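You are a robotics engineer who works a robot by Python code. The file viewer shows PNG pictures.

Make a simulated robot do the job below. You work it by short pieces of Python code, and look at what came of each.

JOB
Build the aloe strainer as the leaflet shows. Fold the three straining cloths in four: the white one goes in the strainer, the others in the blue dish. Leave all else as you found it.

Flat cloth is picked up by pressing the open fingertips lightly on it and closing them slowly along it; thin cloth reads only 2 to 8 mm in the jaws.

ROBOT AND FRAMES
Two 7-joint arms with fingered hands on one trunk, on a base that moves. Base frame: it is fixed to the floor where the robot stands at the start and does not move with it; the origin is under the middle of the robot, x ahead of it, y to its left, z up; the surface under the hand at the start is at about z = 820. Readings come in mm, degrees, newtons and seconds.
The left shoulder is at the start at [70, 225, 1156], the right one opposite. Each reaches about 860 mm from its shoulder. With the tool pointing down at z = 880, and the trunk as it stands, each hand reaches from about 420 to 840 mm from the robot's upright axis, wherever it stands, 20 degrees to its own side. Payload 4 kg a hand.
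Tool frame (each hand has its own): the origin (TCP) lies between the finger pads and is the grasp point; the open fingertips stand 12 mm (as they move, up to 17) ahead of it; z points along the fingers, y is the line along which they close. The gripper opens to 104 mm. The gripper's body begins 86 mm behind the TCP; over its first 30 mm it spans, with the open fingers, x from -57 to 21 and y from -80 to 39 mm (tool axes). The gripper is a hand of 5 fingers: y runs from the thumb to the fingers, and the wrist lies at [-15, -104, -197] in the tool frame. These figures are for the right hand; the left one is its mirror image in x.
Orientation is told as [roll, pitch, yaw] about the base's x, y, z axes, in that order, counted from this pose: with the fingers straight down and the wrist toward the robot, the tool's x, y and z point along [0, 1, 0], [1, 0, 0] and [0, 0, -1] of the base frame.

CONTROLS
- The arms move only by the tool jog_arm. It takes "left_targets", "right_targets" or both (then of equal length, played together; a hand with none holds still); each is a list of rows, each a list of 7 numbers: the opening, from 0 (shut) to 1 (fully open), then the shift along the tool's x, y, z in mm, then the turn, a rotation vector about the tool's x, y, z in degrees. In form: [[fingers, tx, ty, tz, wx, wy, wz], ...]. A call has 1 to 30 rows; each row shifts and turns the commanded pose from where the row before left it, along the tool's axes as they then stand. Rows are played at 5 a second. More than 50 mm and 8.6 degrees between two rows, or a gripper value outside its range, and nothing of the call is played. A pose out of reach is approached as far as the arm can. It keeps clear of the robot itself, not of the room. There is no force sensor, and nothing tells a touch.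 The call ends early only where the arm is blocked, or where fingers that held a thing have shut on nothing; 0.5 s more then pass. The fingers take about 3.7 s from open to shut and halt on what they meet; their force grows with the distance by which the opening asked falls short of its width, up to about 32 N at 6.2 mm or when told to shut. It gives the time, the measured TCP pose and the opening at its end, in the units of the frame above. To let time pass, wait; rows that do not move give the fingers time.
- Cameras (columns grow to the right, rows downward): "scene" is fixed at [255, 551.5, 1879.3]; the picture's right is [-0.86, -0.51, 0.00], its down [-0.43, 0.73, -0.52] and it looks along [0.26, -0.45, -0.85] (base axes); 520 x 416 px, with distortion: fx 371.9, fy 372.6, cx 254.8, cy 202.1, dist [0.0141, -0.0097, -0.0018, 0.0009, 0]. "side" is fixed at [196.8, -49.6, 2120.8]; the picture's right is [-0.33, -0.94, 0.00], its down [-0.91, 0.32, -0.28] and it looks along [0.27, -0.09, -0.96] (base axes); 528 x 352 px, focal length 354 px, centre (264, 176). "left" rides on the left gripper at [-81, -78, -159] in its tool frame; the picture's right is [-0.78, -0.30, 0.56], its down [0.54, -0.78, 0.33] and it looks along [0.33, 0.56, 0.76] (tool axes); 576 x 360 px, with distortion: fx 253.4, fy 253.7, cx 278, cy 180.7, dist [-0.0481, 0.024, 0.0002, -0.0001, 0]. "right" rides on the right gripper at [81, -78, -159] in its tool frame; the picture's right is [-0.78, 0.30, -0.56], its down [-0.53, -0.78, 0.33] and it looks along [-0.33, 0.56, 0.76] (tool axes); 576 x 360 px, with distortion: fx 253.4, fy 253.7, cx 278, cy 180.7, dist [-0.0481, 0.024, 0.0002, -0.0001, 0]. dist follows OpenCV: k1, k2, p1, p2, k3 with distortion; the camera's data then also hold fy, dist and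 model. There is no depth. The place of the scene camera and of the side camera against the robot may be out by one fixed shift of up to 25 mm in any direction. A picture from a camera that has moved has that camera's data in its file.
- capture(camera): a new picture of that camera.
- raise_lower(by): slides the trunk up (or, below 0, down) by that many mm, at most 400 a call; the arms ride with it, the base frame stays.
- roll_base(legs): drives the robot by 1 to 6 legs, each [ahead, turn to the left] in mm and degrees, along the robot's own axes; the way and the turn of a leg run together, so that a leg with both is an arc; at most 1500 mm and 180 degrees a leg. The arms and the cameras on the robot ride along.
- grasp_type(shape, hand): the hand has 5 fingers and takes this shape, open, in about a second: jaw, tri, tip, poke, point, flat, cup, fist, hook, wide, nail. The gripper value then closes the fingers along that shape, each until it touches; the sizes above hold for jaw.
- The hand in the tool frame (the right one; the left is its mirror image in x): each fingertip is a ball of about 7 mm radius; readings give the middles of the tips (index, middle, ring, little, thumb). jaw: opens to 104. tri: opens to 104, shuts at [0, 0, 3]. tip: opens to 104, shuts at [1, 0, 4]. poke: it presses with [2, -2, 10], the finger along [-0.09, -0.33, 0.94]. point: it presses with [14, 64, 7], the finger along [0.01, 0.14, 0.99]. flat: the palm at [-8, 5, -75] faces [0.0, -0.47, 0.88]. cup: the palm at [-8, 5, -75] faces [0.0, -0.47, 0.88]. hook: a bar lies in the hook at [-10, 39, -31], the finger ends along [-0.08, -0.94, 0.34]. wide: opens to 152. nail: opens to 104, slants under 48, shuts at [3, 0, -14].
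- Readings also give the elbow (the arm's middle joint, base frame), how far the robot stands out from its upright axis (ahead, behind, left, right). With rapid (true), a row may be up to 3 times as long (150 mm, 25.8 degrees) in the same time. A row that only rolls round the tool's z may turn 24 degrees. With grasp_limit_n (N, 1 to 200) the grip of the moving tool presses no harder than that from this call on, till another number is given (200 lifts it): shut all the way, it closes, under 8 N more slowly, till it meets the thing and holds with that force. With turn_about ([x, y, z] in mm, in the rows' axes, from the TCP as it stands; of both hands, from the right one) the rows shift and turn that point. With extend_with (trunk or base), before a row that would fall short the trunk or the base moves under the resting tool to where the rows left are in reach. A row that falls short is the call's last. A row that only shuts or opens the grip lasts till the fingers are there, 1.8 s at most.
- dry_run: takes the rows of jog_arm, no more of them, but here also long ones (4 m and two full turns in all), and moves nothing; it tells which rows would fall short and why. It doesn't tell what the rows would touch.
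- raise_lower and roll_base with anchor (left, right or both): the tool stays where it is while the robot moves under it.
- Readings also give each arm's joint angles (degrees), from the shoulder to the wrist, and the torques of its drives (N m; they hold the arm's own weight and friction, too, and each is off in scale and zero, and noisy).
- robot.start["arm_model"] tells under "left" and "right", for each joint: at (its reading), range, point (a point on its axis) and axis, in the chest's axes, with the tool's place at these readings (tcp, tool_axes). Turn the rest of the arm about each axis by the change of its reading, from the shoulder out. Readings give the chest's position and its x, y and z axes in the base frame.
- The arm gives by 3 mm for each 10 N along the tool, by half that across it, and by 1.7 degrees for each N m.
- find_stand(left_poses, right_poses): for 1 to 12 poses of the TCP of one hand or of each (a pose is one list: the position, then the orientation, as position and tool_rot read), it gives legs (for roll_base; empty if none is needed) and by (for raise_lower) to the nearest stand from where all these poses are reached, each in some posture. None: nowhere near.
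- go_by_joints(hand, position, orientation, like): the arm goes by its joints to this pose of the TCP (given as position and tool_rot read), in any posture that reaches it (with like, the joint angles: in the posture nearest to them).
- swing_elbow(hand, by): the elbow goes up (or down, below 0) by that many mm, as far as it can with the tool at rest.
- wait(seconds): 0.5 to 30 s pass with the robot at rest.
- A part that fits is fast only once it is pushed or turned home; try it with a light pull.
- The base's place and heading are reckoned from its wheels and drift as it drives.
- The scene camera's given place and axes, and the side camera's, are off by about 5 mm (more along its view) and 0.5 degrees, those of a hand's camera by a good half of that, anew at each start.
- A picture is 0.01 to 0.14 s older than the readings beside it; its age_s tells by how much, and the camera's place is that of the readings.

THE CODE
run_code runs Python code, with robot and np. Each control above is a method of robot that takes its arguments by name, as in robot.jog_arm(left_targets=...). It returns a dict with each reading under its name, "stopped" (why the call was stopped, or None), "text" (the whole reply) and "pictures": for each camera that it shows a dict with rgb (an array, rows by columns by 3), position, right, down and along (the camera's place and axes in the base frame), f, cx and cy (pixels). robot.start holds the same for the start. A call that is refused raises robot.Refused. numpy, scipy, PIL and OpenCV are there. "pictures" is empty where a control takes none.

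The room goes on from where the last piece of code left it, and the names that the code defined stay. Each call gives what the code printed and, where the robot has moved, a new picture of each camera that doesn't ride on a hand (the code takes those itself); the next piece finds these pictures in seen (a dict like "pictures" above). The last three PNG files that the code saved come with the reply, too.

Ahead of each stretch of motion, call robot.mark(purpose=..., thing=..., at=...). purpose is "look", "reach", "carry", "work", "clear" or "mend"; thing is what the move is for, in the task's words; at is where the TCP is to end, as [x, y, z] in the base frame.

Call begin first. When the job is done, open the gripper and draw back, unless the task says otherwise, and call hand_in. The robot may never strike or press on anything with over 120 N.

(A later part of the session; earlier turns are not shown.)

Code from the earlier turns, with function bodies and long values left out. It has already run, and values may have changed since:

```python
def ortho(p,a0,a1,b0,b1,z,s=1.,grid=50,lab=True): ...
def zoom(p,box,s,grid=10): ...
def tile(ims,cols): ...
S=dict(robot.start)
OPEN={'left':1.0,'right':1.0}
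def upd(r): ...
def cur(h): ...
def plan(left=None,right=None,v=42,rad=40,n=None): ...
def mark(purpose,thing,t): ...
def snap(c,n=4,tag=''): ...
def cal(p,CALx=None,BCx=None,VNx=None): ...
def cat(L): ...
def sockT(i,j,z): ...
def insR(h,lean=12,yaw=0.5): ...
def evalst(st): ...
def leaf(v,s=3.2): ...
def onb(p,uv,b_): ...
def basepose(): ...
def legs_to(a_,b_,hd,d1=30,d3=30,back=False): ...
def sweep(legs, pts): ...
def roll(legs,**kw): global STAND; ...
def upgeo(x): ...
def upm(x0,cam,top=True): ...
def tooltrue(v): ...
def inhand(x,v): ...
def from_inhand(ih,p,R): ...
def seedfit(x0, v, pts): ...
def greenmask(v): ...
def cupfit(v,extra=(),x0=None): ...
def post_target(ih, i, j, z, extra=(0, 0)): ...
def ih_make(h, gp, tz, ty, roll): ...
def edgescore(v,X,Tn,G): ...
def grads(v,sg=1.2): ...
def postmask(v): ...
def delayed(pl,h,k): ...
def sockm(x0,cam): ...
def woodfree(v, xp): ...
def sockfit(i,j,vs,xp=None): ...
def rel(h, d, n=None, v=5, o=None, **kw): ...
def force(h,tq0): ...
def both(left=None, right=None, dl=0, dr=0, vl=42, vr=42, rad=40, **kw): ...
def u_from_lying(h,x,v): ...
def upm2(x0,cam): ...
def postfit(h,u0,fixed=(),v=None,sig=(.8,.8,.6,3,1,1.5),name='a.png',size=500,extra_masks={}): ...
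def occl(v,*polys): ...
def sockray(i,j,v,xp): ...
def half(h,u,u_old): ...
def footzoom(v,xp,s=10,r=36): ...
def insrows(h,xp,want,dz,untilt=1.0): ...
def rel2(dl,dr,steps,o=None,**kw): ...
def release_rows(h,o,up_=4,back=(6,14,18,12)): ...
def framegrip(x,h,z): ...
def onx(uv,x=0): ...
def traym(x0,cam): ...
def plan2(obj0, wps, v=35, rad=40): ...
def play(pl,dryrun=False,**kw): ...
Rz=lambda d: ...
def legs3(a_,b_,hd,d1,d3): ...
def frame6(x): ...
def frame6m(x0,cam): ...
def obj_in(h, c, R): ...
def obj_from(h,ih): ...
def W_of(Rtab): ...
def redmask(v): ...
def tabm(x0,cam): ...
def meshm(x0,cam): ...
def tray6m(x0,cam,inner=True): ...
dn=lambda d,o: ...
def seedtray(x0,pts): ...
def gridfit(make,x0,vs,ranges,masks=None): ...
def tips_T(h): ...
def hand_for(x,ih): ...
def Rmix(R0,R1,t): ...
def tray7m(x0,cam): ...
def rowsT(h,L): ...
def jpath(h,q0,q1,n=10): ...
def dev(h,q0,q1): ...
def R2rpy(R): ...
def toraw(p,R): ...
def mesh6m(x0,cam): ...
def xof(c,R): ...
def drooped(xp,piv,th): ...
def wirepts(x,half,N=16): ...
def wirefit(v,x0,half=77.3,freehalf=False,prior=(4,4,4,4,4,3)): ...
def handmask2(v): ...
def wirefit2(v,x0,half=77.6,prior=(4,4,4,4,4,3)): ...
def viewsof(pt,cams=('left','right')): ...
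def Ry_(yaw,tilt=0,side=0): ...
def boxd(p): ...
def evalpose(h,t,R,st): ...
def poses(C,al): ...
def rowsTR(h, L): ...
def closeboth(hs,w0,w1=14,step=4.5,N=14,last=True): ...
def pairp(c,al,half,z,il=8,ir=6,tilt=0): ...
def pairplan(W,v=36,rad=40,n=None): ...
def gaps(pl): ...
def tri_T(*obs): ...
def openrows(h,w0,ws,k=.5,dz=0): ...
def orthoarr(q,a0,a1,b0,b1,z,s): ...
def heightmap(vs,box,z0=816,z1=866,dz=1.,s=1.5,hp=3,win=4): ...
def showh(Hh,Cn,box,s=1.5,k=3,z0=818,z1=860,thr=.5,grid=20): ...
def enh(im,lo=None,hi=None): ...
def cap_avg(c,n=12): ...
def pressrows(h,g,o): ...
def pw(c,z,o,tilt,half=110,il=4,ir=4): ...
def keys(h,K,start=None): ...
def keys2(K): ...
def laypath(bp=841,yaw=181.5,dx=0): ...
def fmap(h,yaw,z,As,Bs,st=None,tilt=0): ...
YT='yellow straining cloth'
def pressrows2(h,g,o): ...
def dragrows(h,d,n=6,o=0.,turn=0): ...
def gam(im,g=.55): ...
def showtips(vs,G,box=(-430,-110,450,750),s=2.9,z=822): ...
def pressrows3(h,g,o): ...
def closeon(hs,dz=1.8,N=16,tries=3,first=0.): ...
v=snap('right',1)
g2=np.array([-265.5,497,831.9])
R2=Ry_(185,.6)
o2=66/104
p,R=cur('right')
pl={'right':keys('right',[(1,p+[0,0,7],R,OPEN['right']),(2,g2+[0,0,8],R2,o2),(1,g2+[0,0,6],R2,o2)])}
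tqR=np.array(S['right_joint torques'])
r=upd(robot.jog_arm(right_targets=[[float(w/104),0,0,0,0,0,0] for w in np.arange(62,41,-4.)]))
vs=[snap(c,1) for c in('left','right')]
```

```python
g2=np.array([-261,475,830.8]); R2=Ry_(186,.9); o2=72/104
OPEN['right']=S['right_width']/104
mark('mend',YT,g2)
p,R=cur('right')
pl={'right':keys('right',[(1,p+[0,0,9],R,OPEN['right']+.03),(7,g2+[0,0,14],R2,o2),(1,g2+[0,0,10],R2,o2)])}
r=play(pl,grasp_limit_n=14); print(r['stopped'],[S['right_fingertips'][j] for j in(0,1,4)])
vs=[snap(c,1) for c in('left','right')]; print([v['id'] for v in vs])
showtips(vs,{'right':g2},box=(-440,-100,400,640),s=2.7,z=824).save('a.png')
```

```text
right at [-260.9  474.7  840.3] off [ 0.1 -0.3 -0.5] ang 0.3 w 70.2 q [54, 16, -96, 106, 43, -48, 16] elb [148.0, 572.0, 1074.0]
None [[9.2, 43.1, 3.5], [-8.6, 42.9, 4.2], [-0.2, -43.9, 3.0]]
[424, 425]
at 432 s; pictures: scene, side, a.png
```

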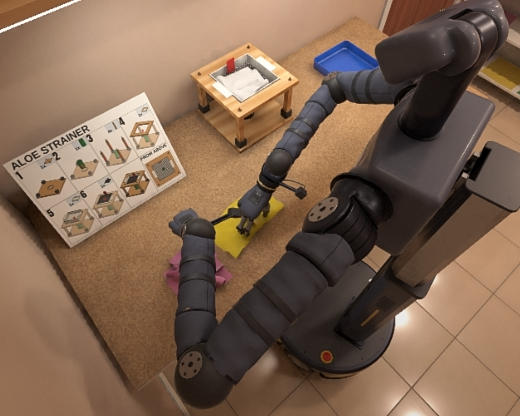

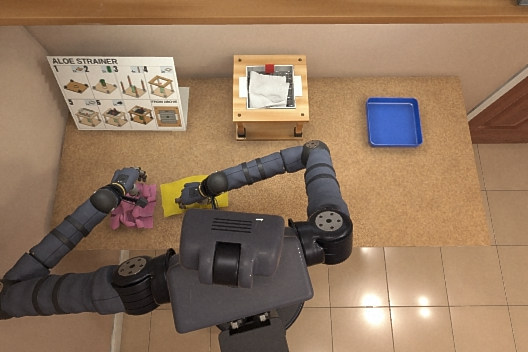

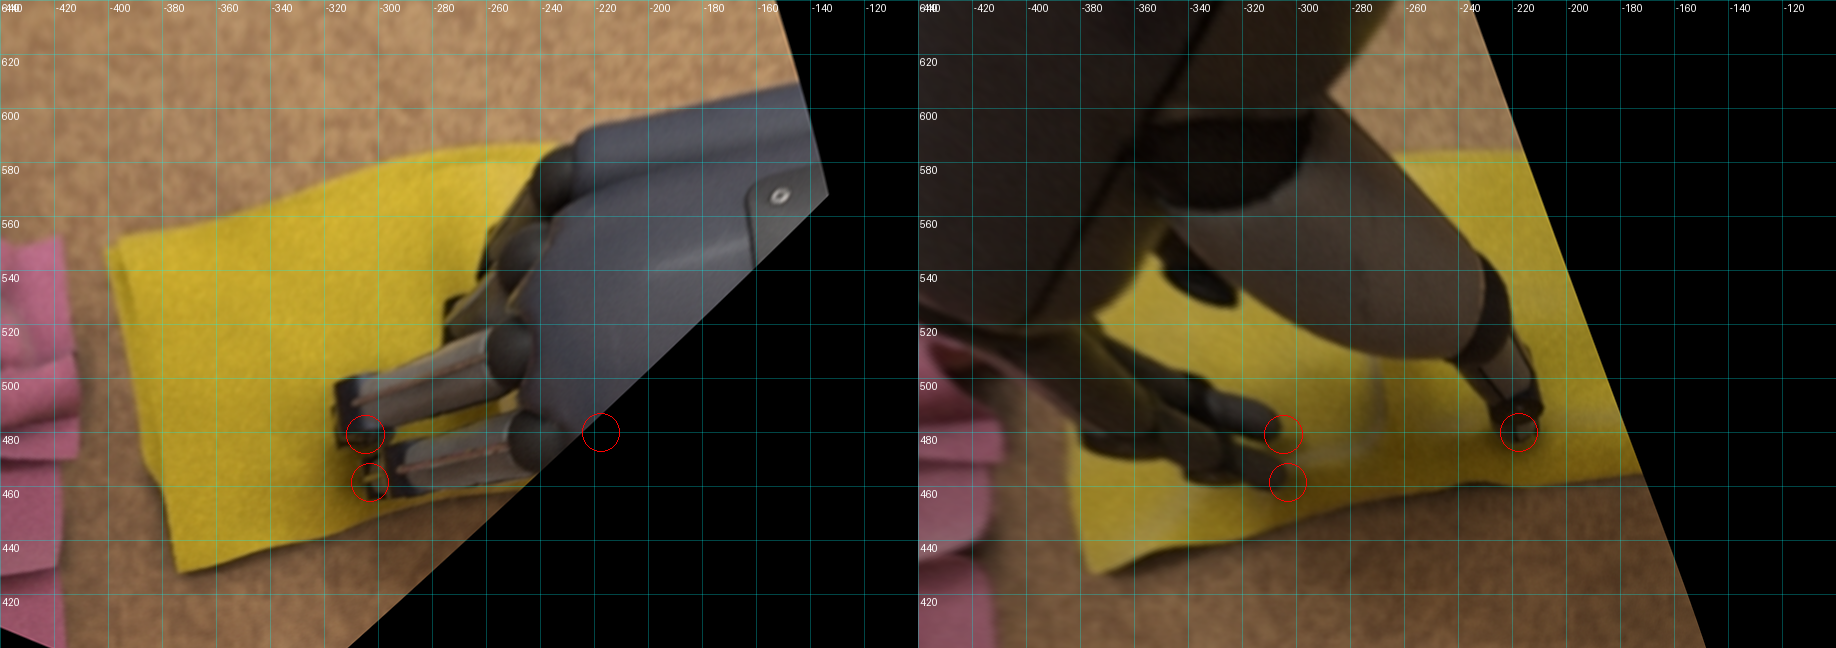

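```python
tqR=np.array(S['right_joint torques']); g2=np.array([-260,474,830.8])
upd(robot.jog_arm(right_targets=pressrows('right',g2,o2)))
print(cur('right')[0],force('right',tqR),S['t'])
mark('work',YT,g2)
r=upd(robot.jog_arm(right_targets=[[float(w/104),0,0,0,0,0,0] for w in np.arange(66,41,-6.)])); OPEN['right']=42/104
print(r['stopped'],S['right_width'],[S['right_fingertips'][j] for j in(0,1,4)],cur('right')[0],force('right',tqR),S['t'])
vs=[snap(c,1) for c in('left','right')]; print([v['id'] for v in vs])
tile([ortho(cal(v),-440,-100,400,640,824,2.7,20) for v in vs],2).save('a.png')
gam(zoom(vs[1],(150,100,400,350),3.7,0),.75).save('b.png')
```

```text
[-260.4  473.7  832.4] [-1.  -0.   2.3] 432.4
None 28.1 [[8.5, 20.4, 2.6], [-9.2, 20.3, 3.5], [0.8, -14.6, 1.0]] [-260.   473.9  831.4] [-3.3  0.2 -1. ] 435.0
[426, 427]
at 435 s; pictures: scene, side, a.png, b.png
```

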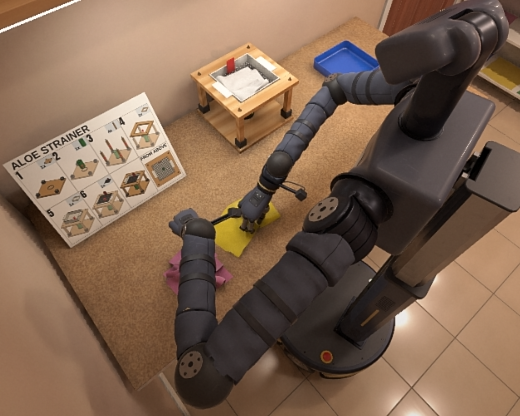

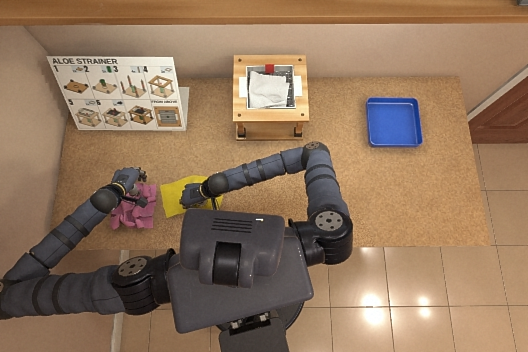

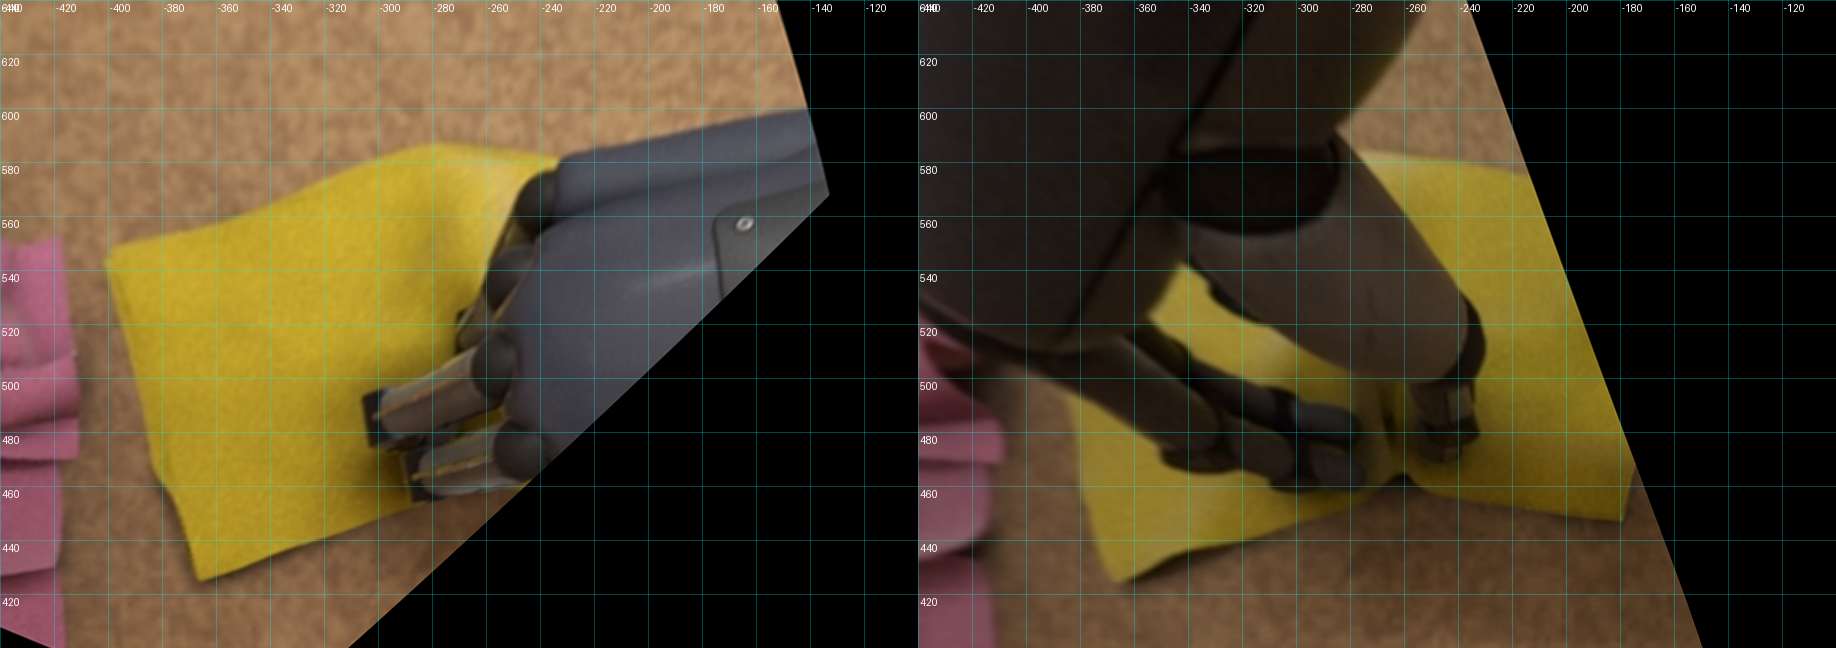

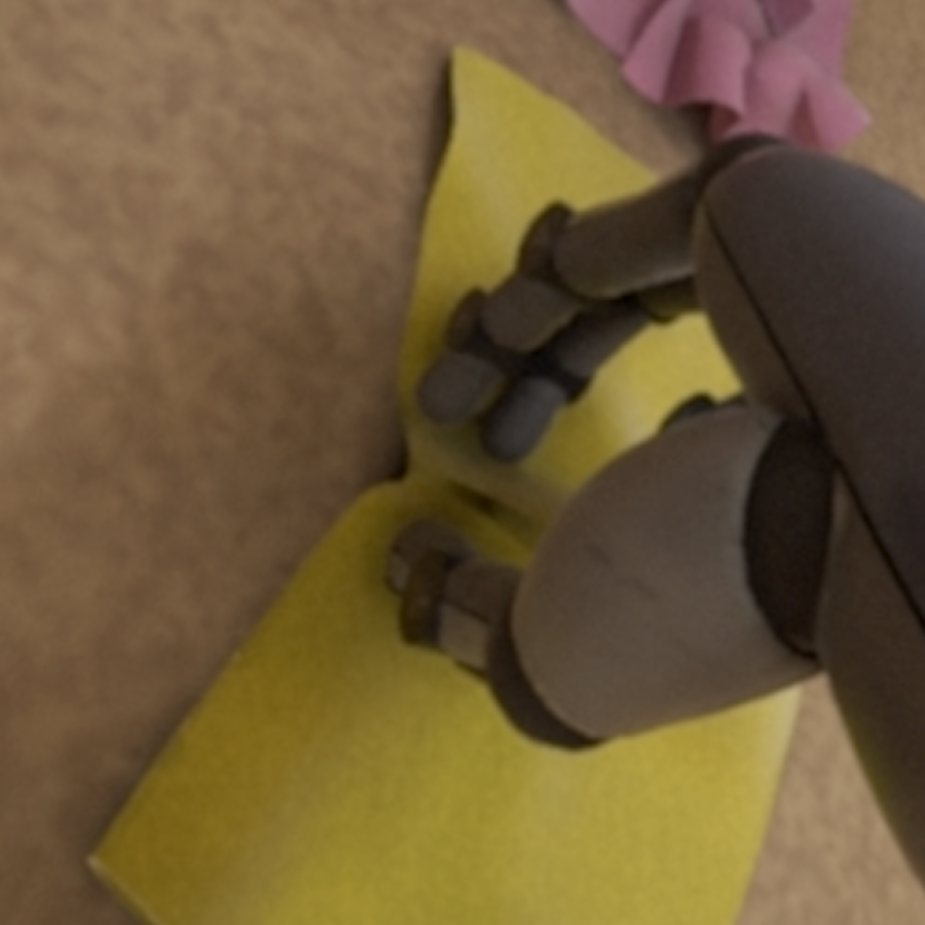

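```python
r=upd(robot.jog_arm(right_targets=[[0,0,0,0,0,0,0]],grasp_limit_n=14)); OPEN['right']=0
print(r['stopped'],S['right_width'],[S['right_fingertips'][j] for j in(0,1,4)],cur('right')[0],S['t'])
v0=snap('right',1)
r=upd(robot.jog_arm(right_targets=rowsT('right',[(0,[0,0,6]),(0,[0,0,8]),(0,[0,0,6])])))
print(r['stopped'],S['right_width'],cur('right')[0])
vs=[snap(c,1) for c in('left','right','side','scene')]; print([v['id'] for v in vs])
tile([ortho(cal(v),-440,-100,400,640,824,2.7,20) for v in vs],2).save('a.png')
tile([gam(zoom(v,(150,100,400,350),3.7,0),.75) for v in(v0,vs[1])],2).save('b.png')
```

```text
None 14.8 [[8.6, 11.7, 3.2], [-9.4, 11.9, 2.0], [-0.2, -5.0, -0.8]] [-260.   473.9  831.5] 436.2
None 8.3 [-260.4  474.3  850.9]
[429, 430, 431, 432]
at 438 s; pictures: scene, side, a.png, b.png
```

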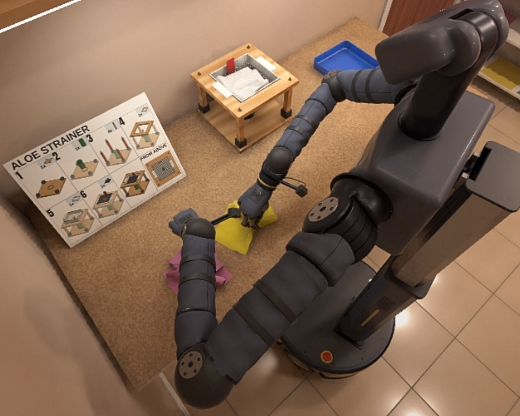

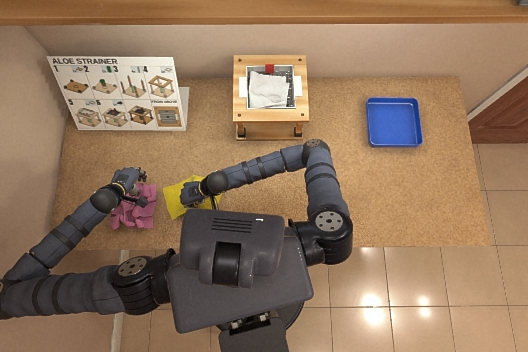

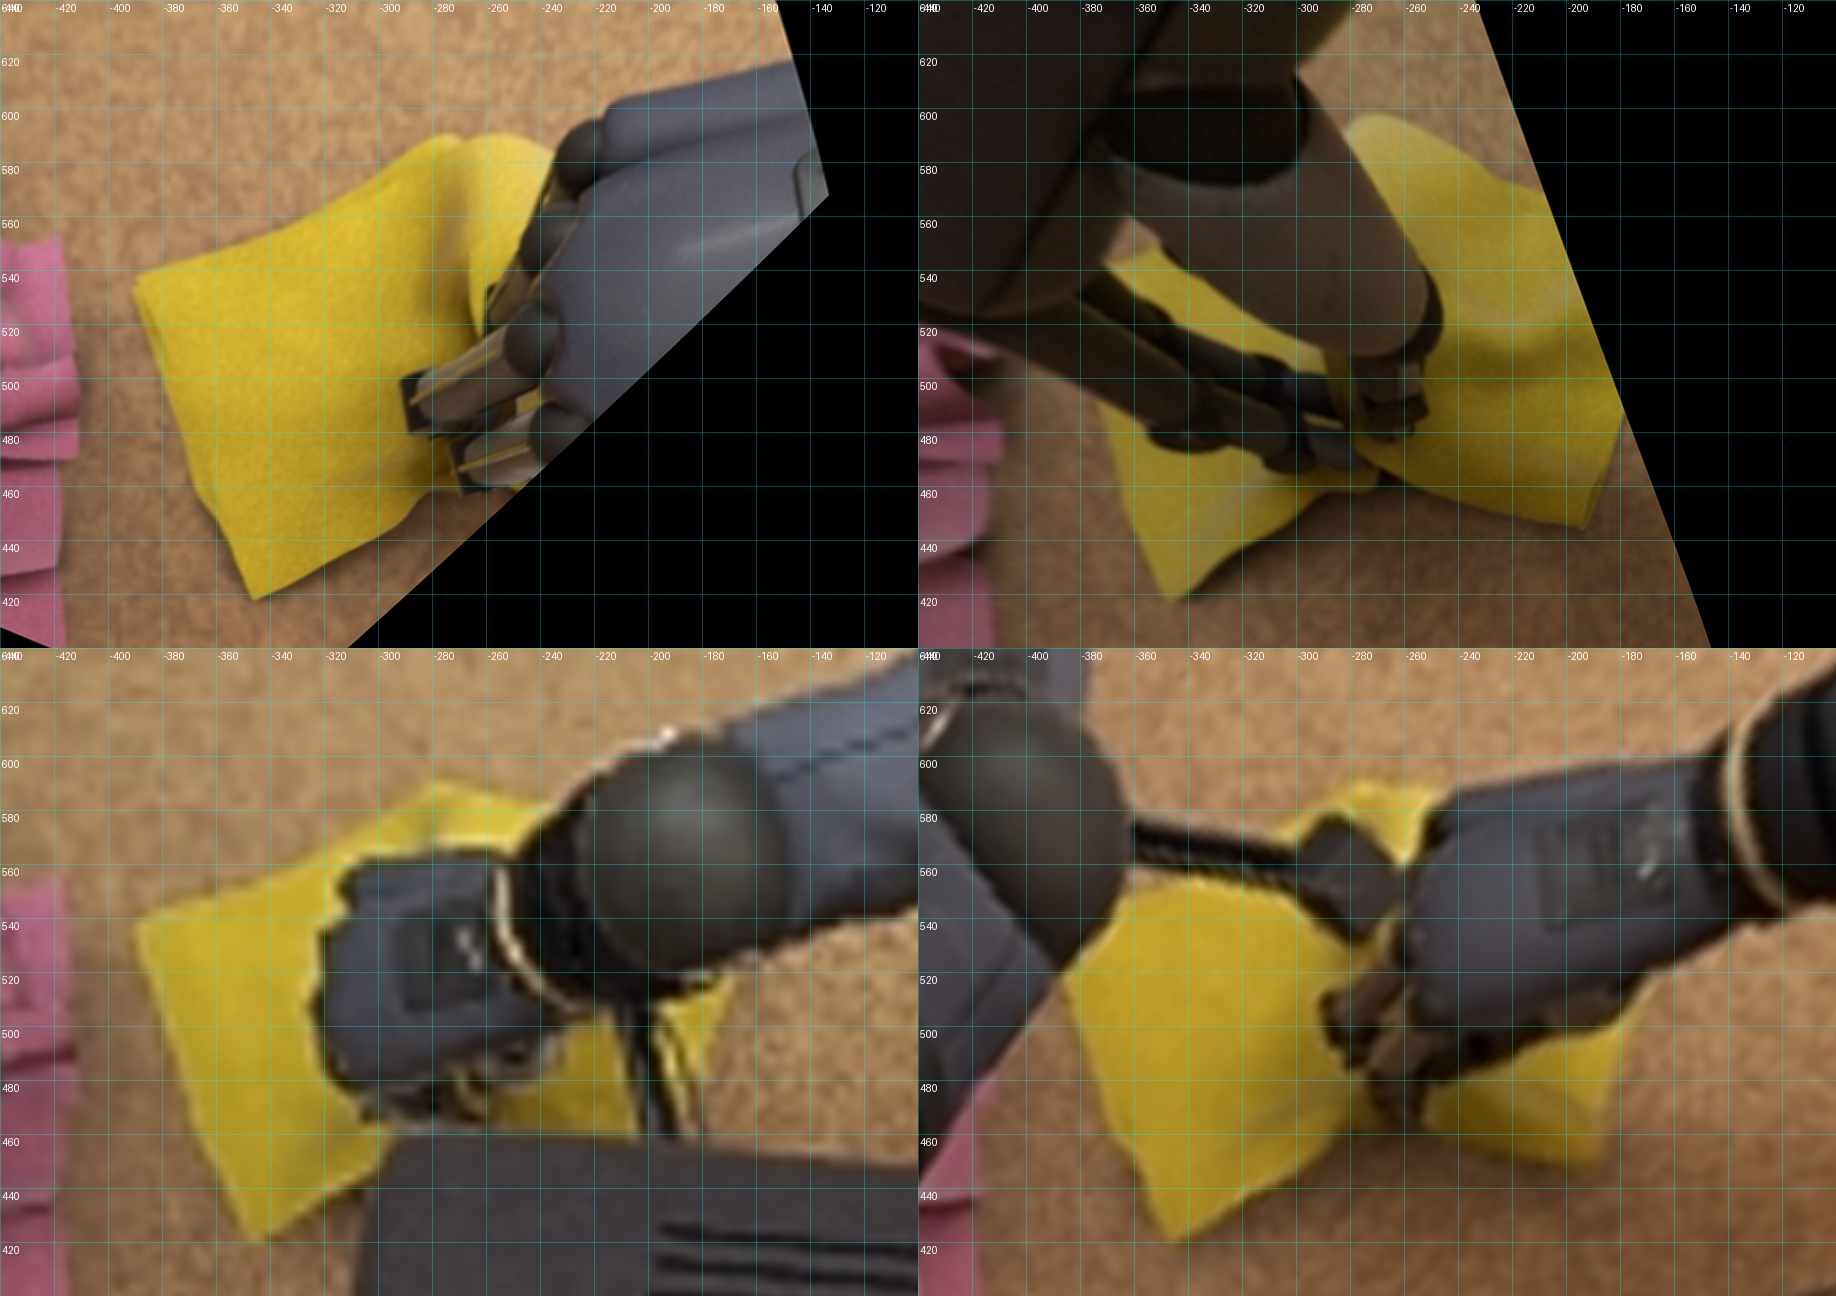

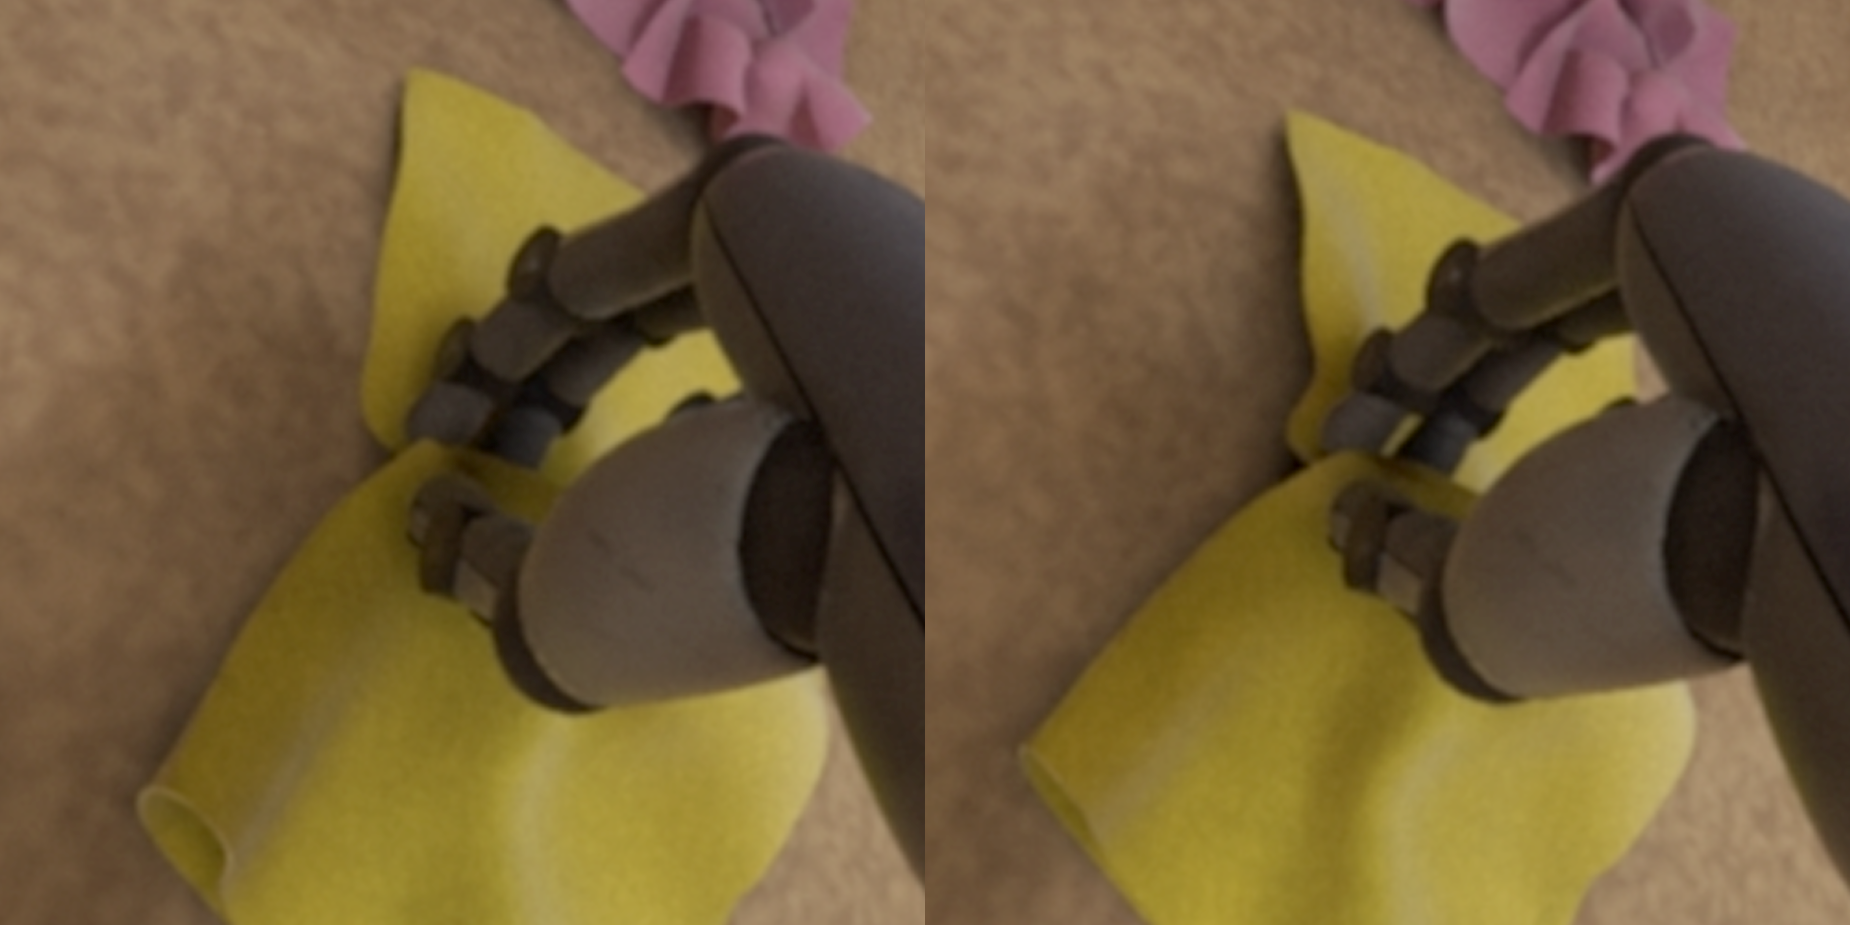

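```python
o3=54/104; g3=np.array([-266,513,831.6])
mark('reach',YT,g3)
p,R=cur('right')
pl={'right':keys('right',[(2,[p[0],p[1],841],R,0),(1,[p[0],p[1],841],R,o3),(3,g3+[0,0,9],Ry_(186,.9),o3)])}
r=play(pl); print(r['stopped'])
vs=[snap(c,1) for c in('left','right')]; print([v['id'] for v in vs])
showtips(vs,{'right':g3},box=(-440,-100,400,640),s=2.7,z=824).save('a.png')
gam(zoom(vs[1],(130,100,400,350),3.7,0),.75).save('b.png')
```

```text
right at [-266.   512.2  841.1] off [-0.  -0.8  0.5] ang 0.2 w 53.6 q [58, 16, -97, 100, 51, -44, 10] elb [146.0, 584.0, 1092.0]
None
[433, 434]
at 440 s; pictures: scene, side, a.png, b.png
```

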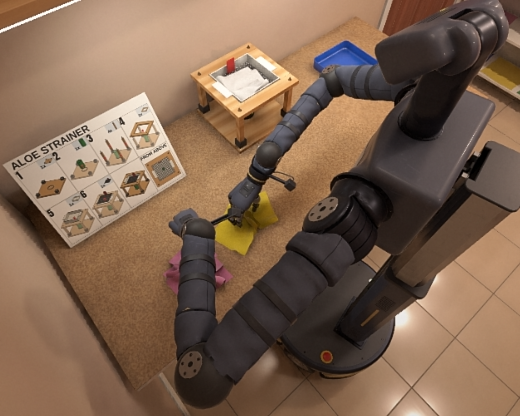

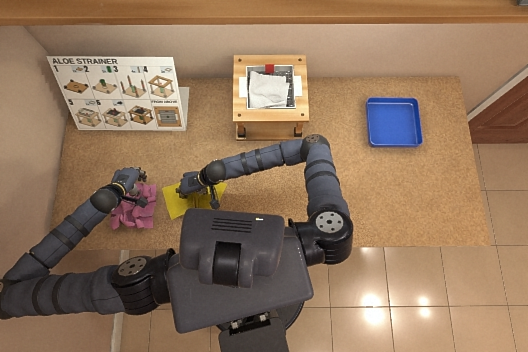

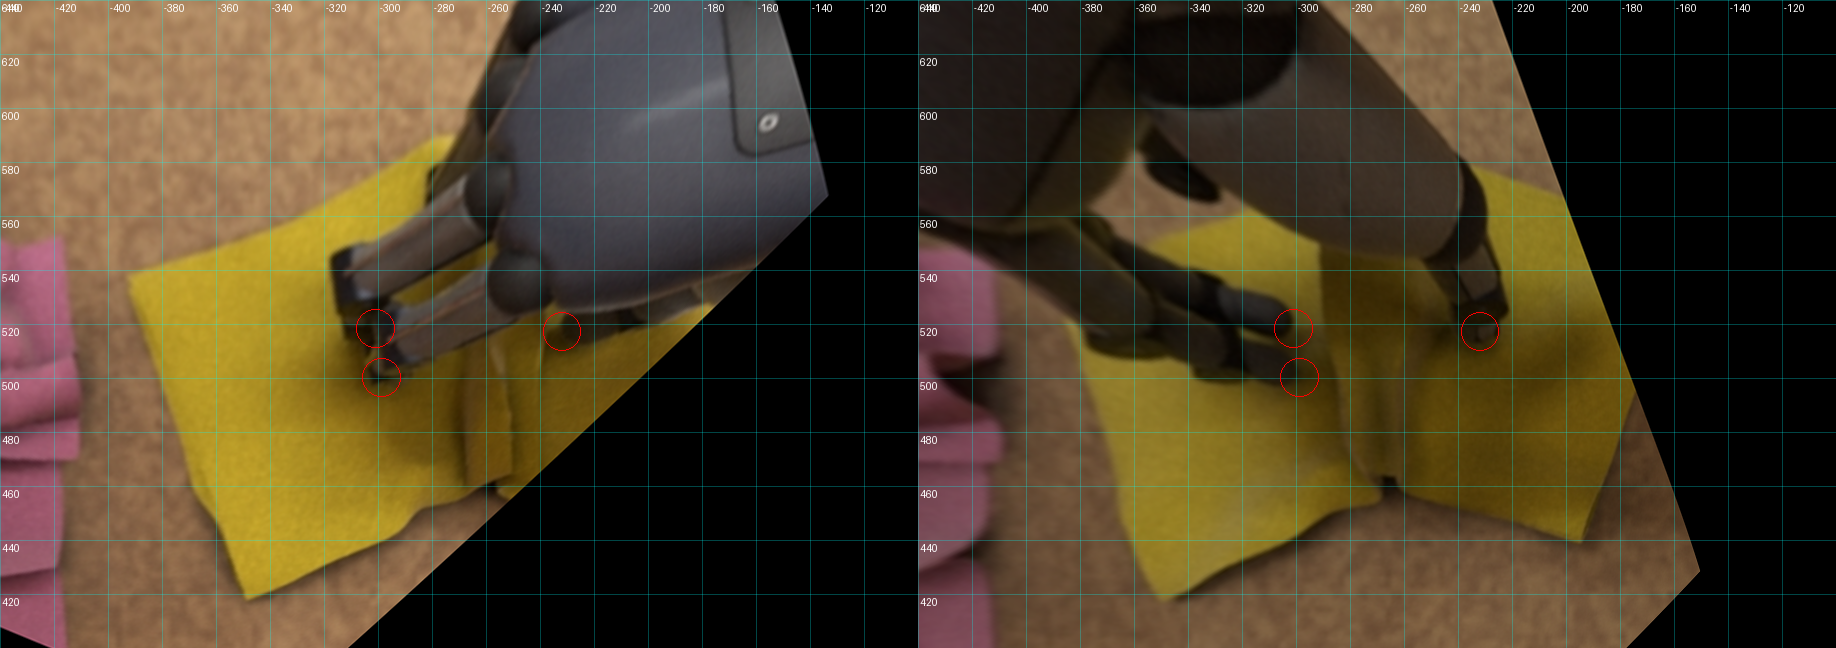

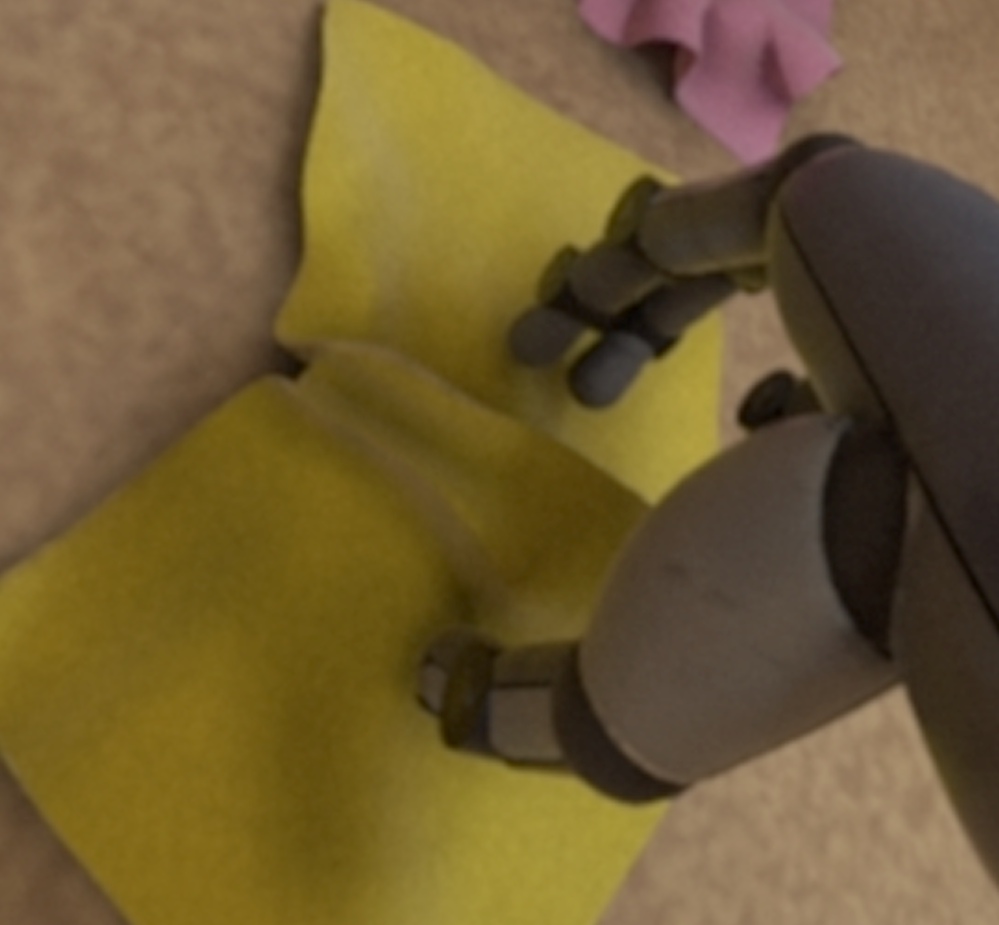

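```python
g3=np.array([-268,513,832.])
upd(robot.jog_arm(right_targets=pressrows('right',g3,o3)))
mark('work',YT,g3+[0,0,150])
r=upd(robot.jog_arm(right_targets=[[float(w/104),0,0,0,0,0,0] for w in(46,38,30,22,0,0)],grasp_limit_n=14)); OPEN['right']=0
print(r['stopped'],S['right_width'],[S['right_fingertips'][j] for j in(0,1,4)],cur('right')[0],S['t'])
v0=snap('right',1)
if not r['stopped'] and S['right_width']<20:
    r=upd(robot.jog_arm(right_targets=rowsT('right',[(0,[0,0,8]),(0,[0,0,12]),(0,[0,0,12]),(0,[0,0,10])])))
print(r['stopped'],S['right_width'],cur('right')[0])
vs=[snap(c,1) for c in('left','right','side','scene')]; print([v['id'] for v in vs])
tile([ortho(cal(v),-440,-100,400,640,824,2.7,20) for v in vs],2).save('a.png')
tile([gam(zoom(v,(130,100,400,350),3.4,0),.75) for v in(v0,vs[1])],2).save('b.png')
```

```text
None 11.5 [[8.5, 11.1, 3.2], [-8.2, 10.1, 2.1], [1.0, -4.1, -0.1]] [-268.2  513.5  832.6] 443.1
None 10.4 [-267.8  513.4  874.2]
[436, 437, 438, 439]
at 445 s; pictures: scene, side, a.png, b.png
```

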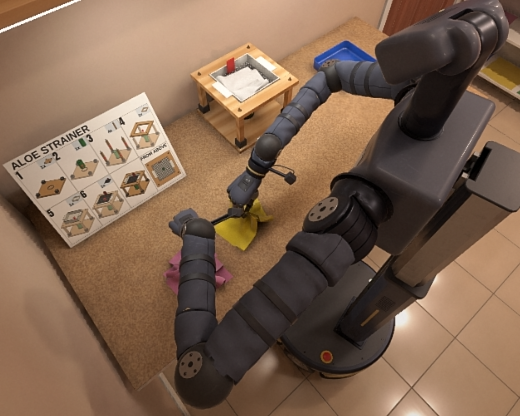

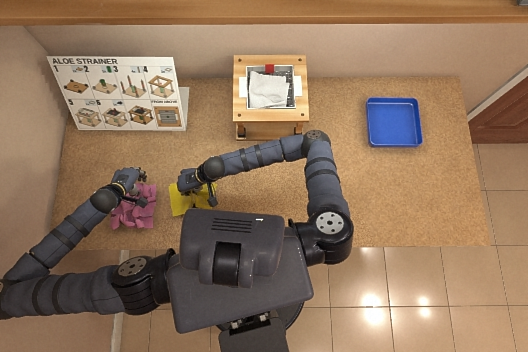

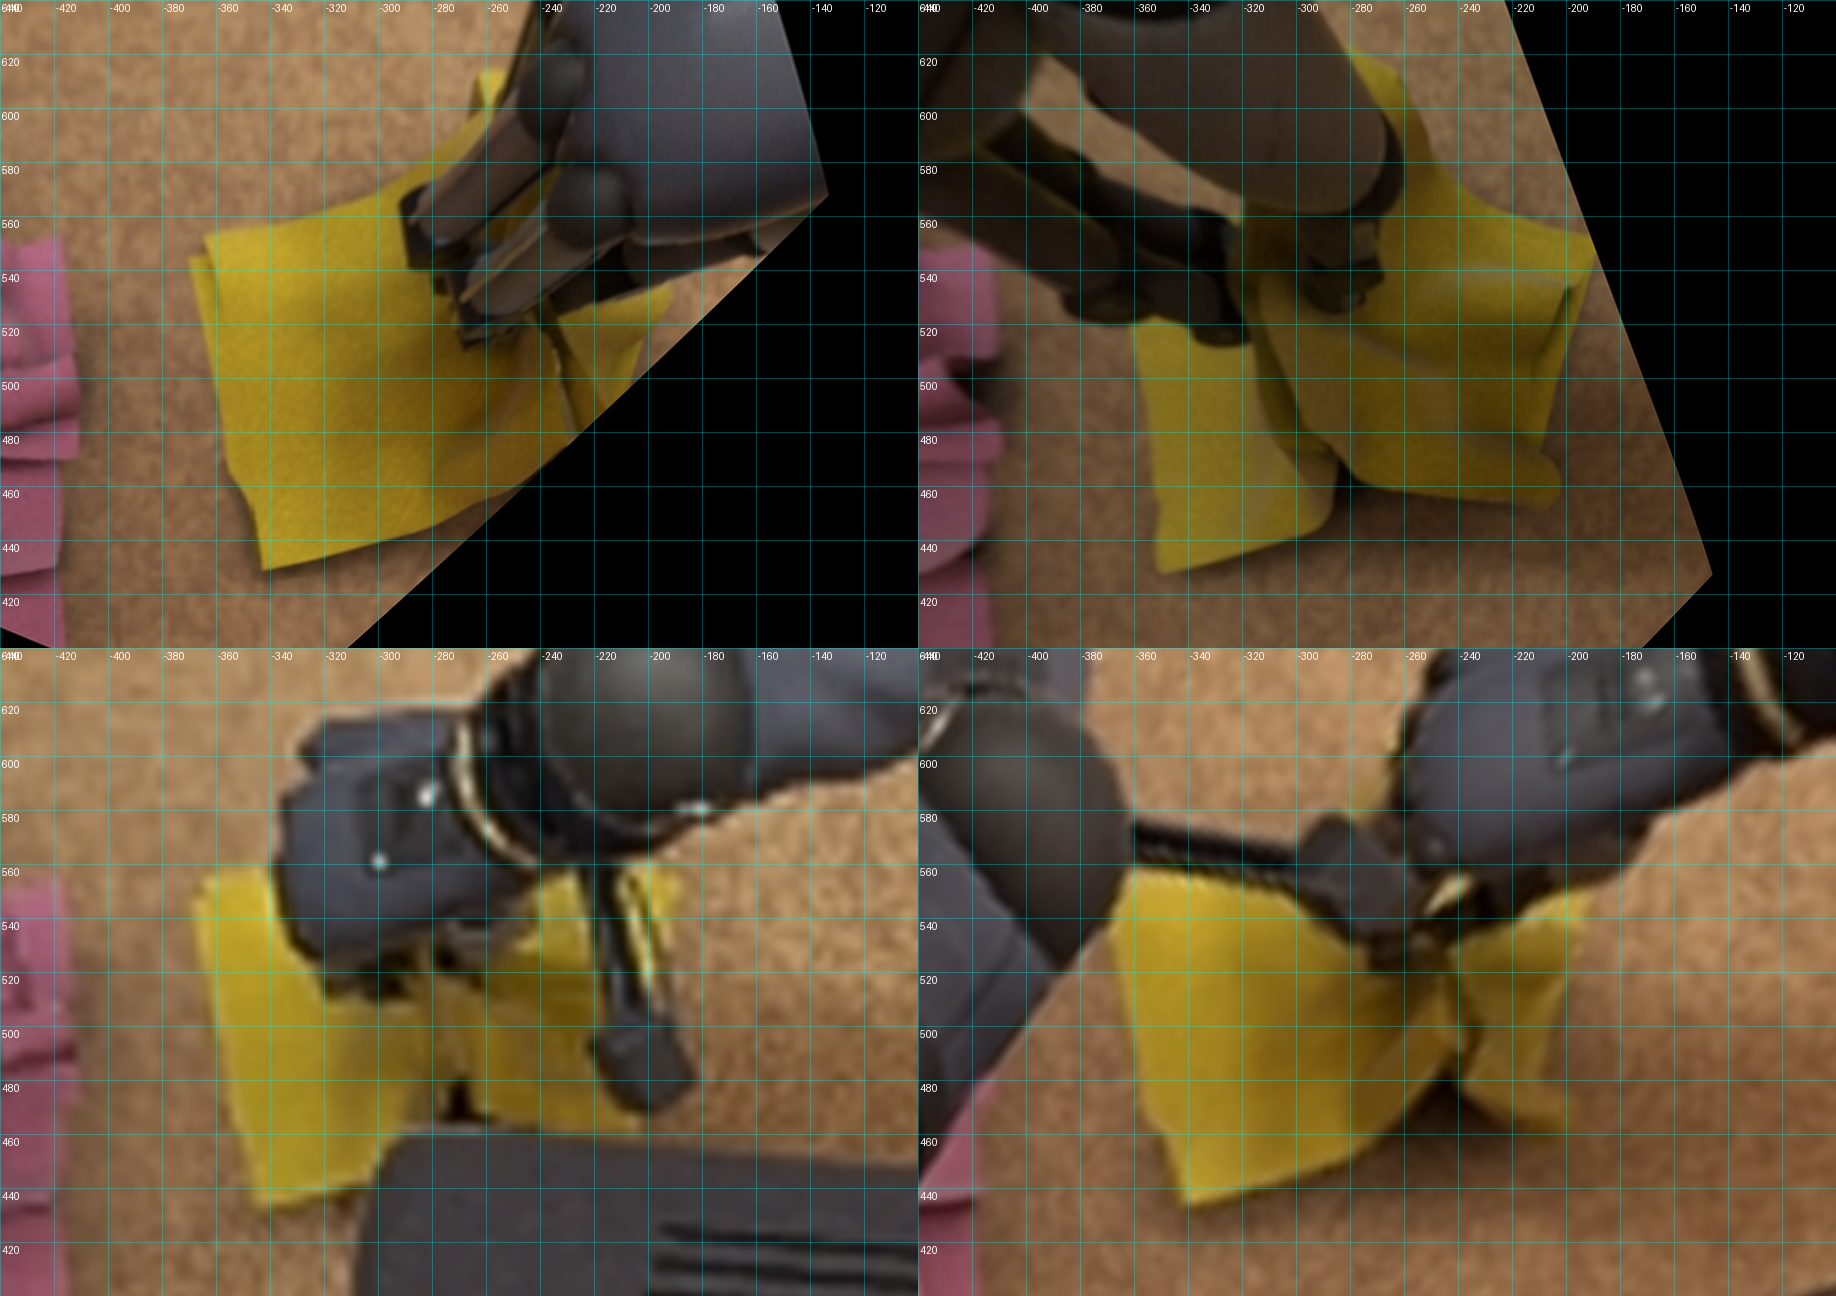

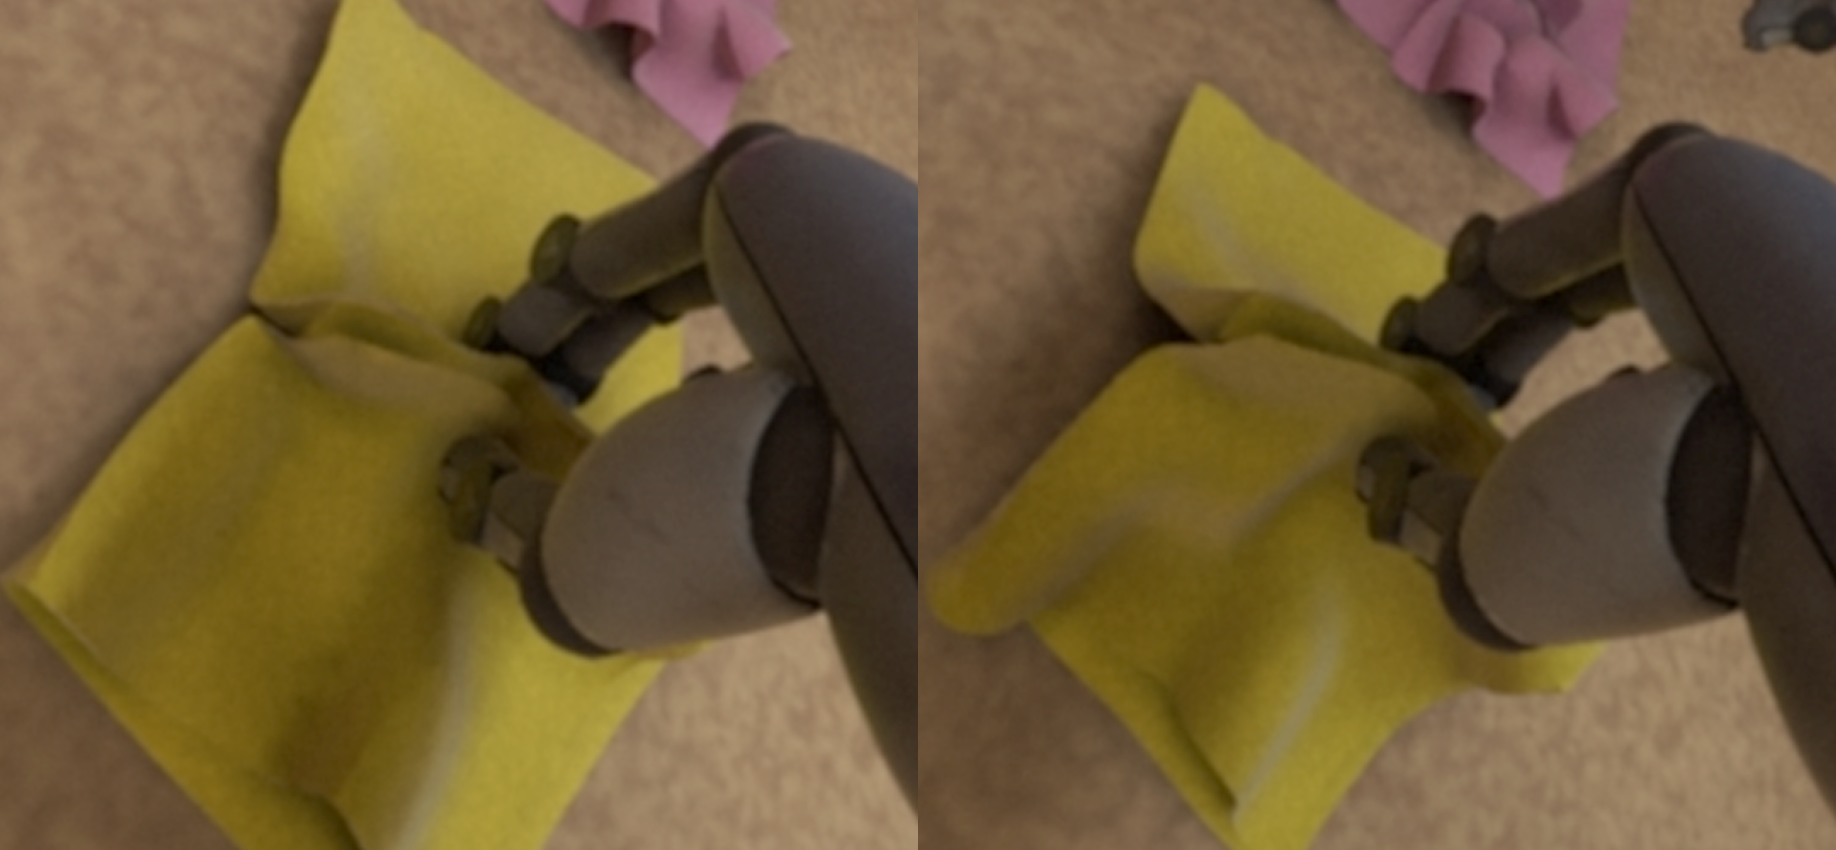

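```python
mark('carry',YT,[490,800,900])
p,R=cur('right')
pl=plan(right=[(p+[0,0,60],R,0),([-240,540,975],Ry_(180),0),([-120,590,990],Ry_(160),0)],v=24,rad=40)
if play(pl,True):
    r=play(pl)
    vs=[snap(c,1) for c in('left','right','side','scene')]; print([v['id'] for v in vs])
    tile([gam(zoom(vs[0],(300,0,576,200),3.3,20),.75),gam(zoom(vs[1],(130,120,400,350),3.4,20),.75),zoom(vs[2],(190,130,300,215),8,10),zoom(vs[3],(225,115,330,210),8,10)],2).save('b.png')
```

```text
13 every row is in reach
right track: max err 0.0 min margin 15 q end [ 64  44 -78 129  55 -64  29] elbow end [ 292.  581. 1158.] min elbow z 1105
right at [-120.9  590.4  991.1] off [-0.9  0.4  1.1] ang 0.4 w 10.1 q [69, 44, -82, 129, 55, -61, 31] elb [296.0, 580.0, 1175.0]
[440, 441, 442, 443]
at 448 s; pictures: scene, side, b.png
```

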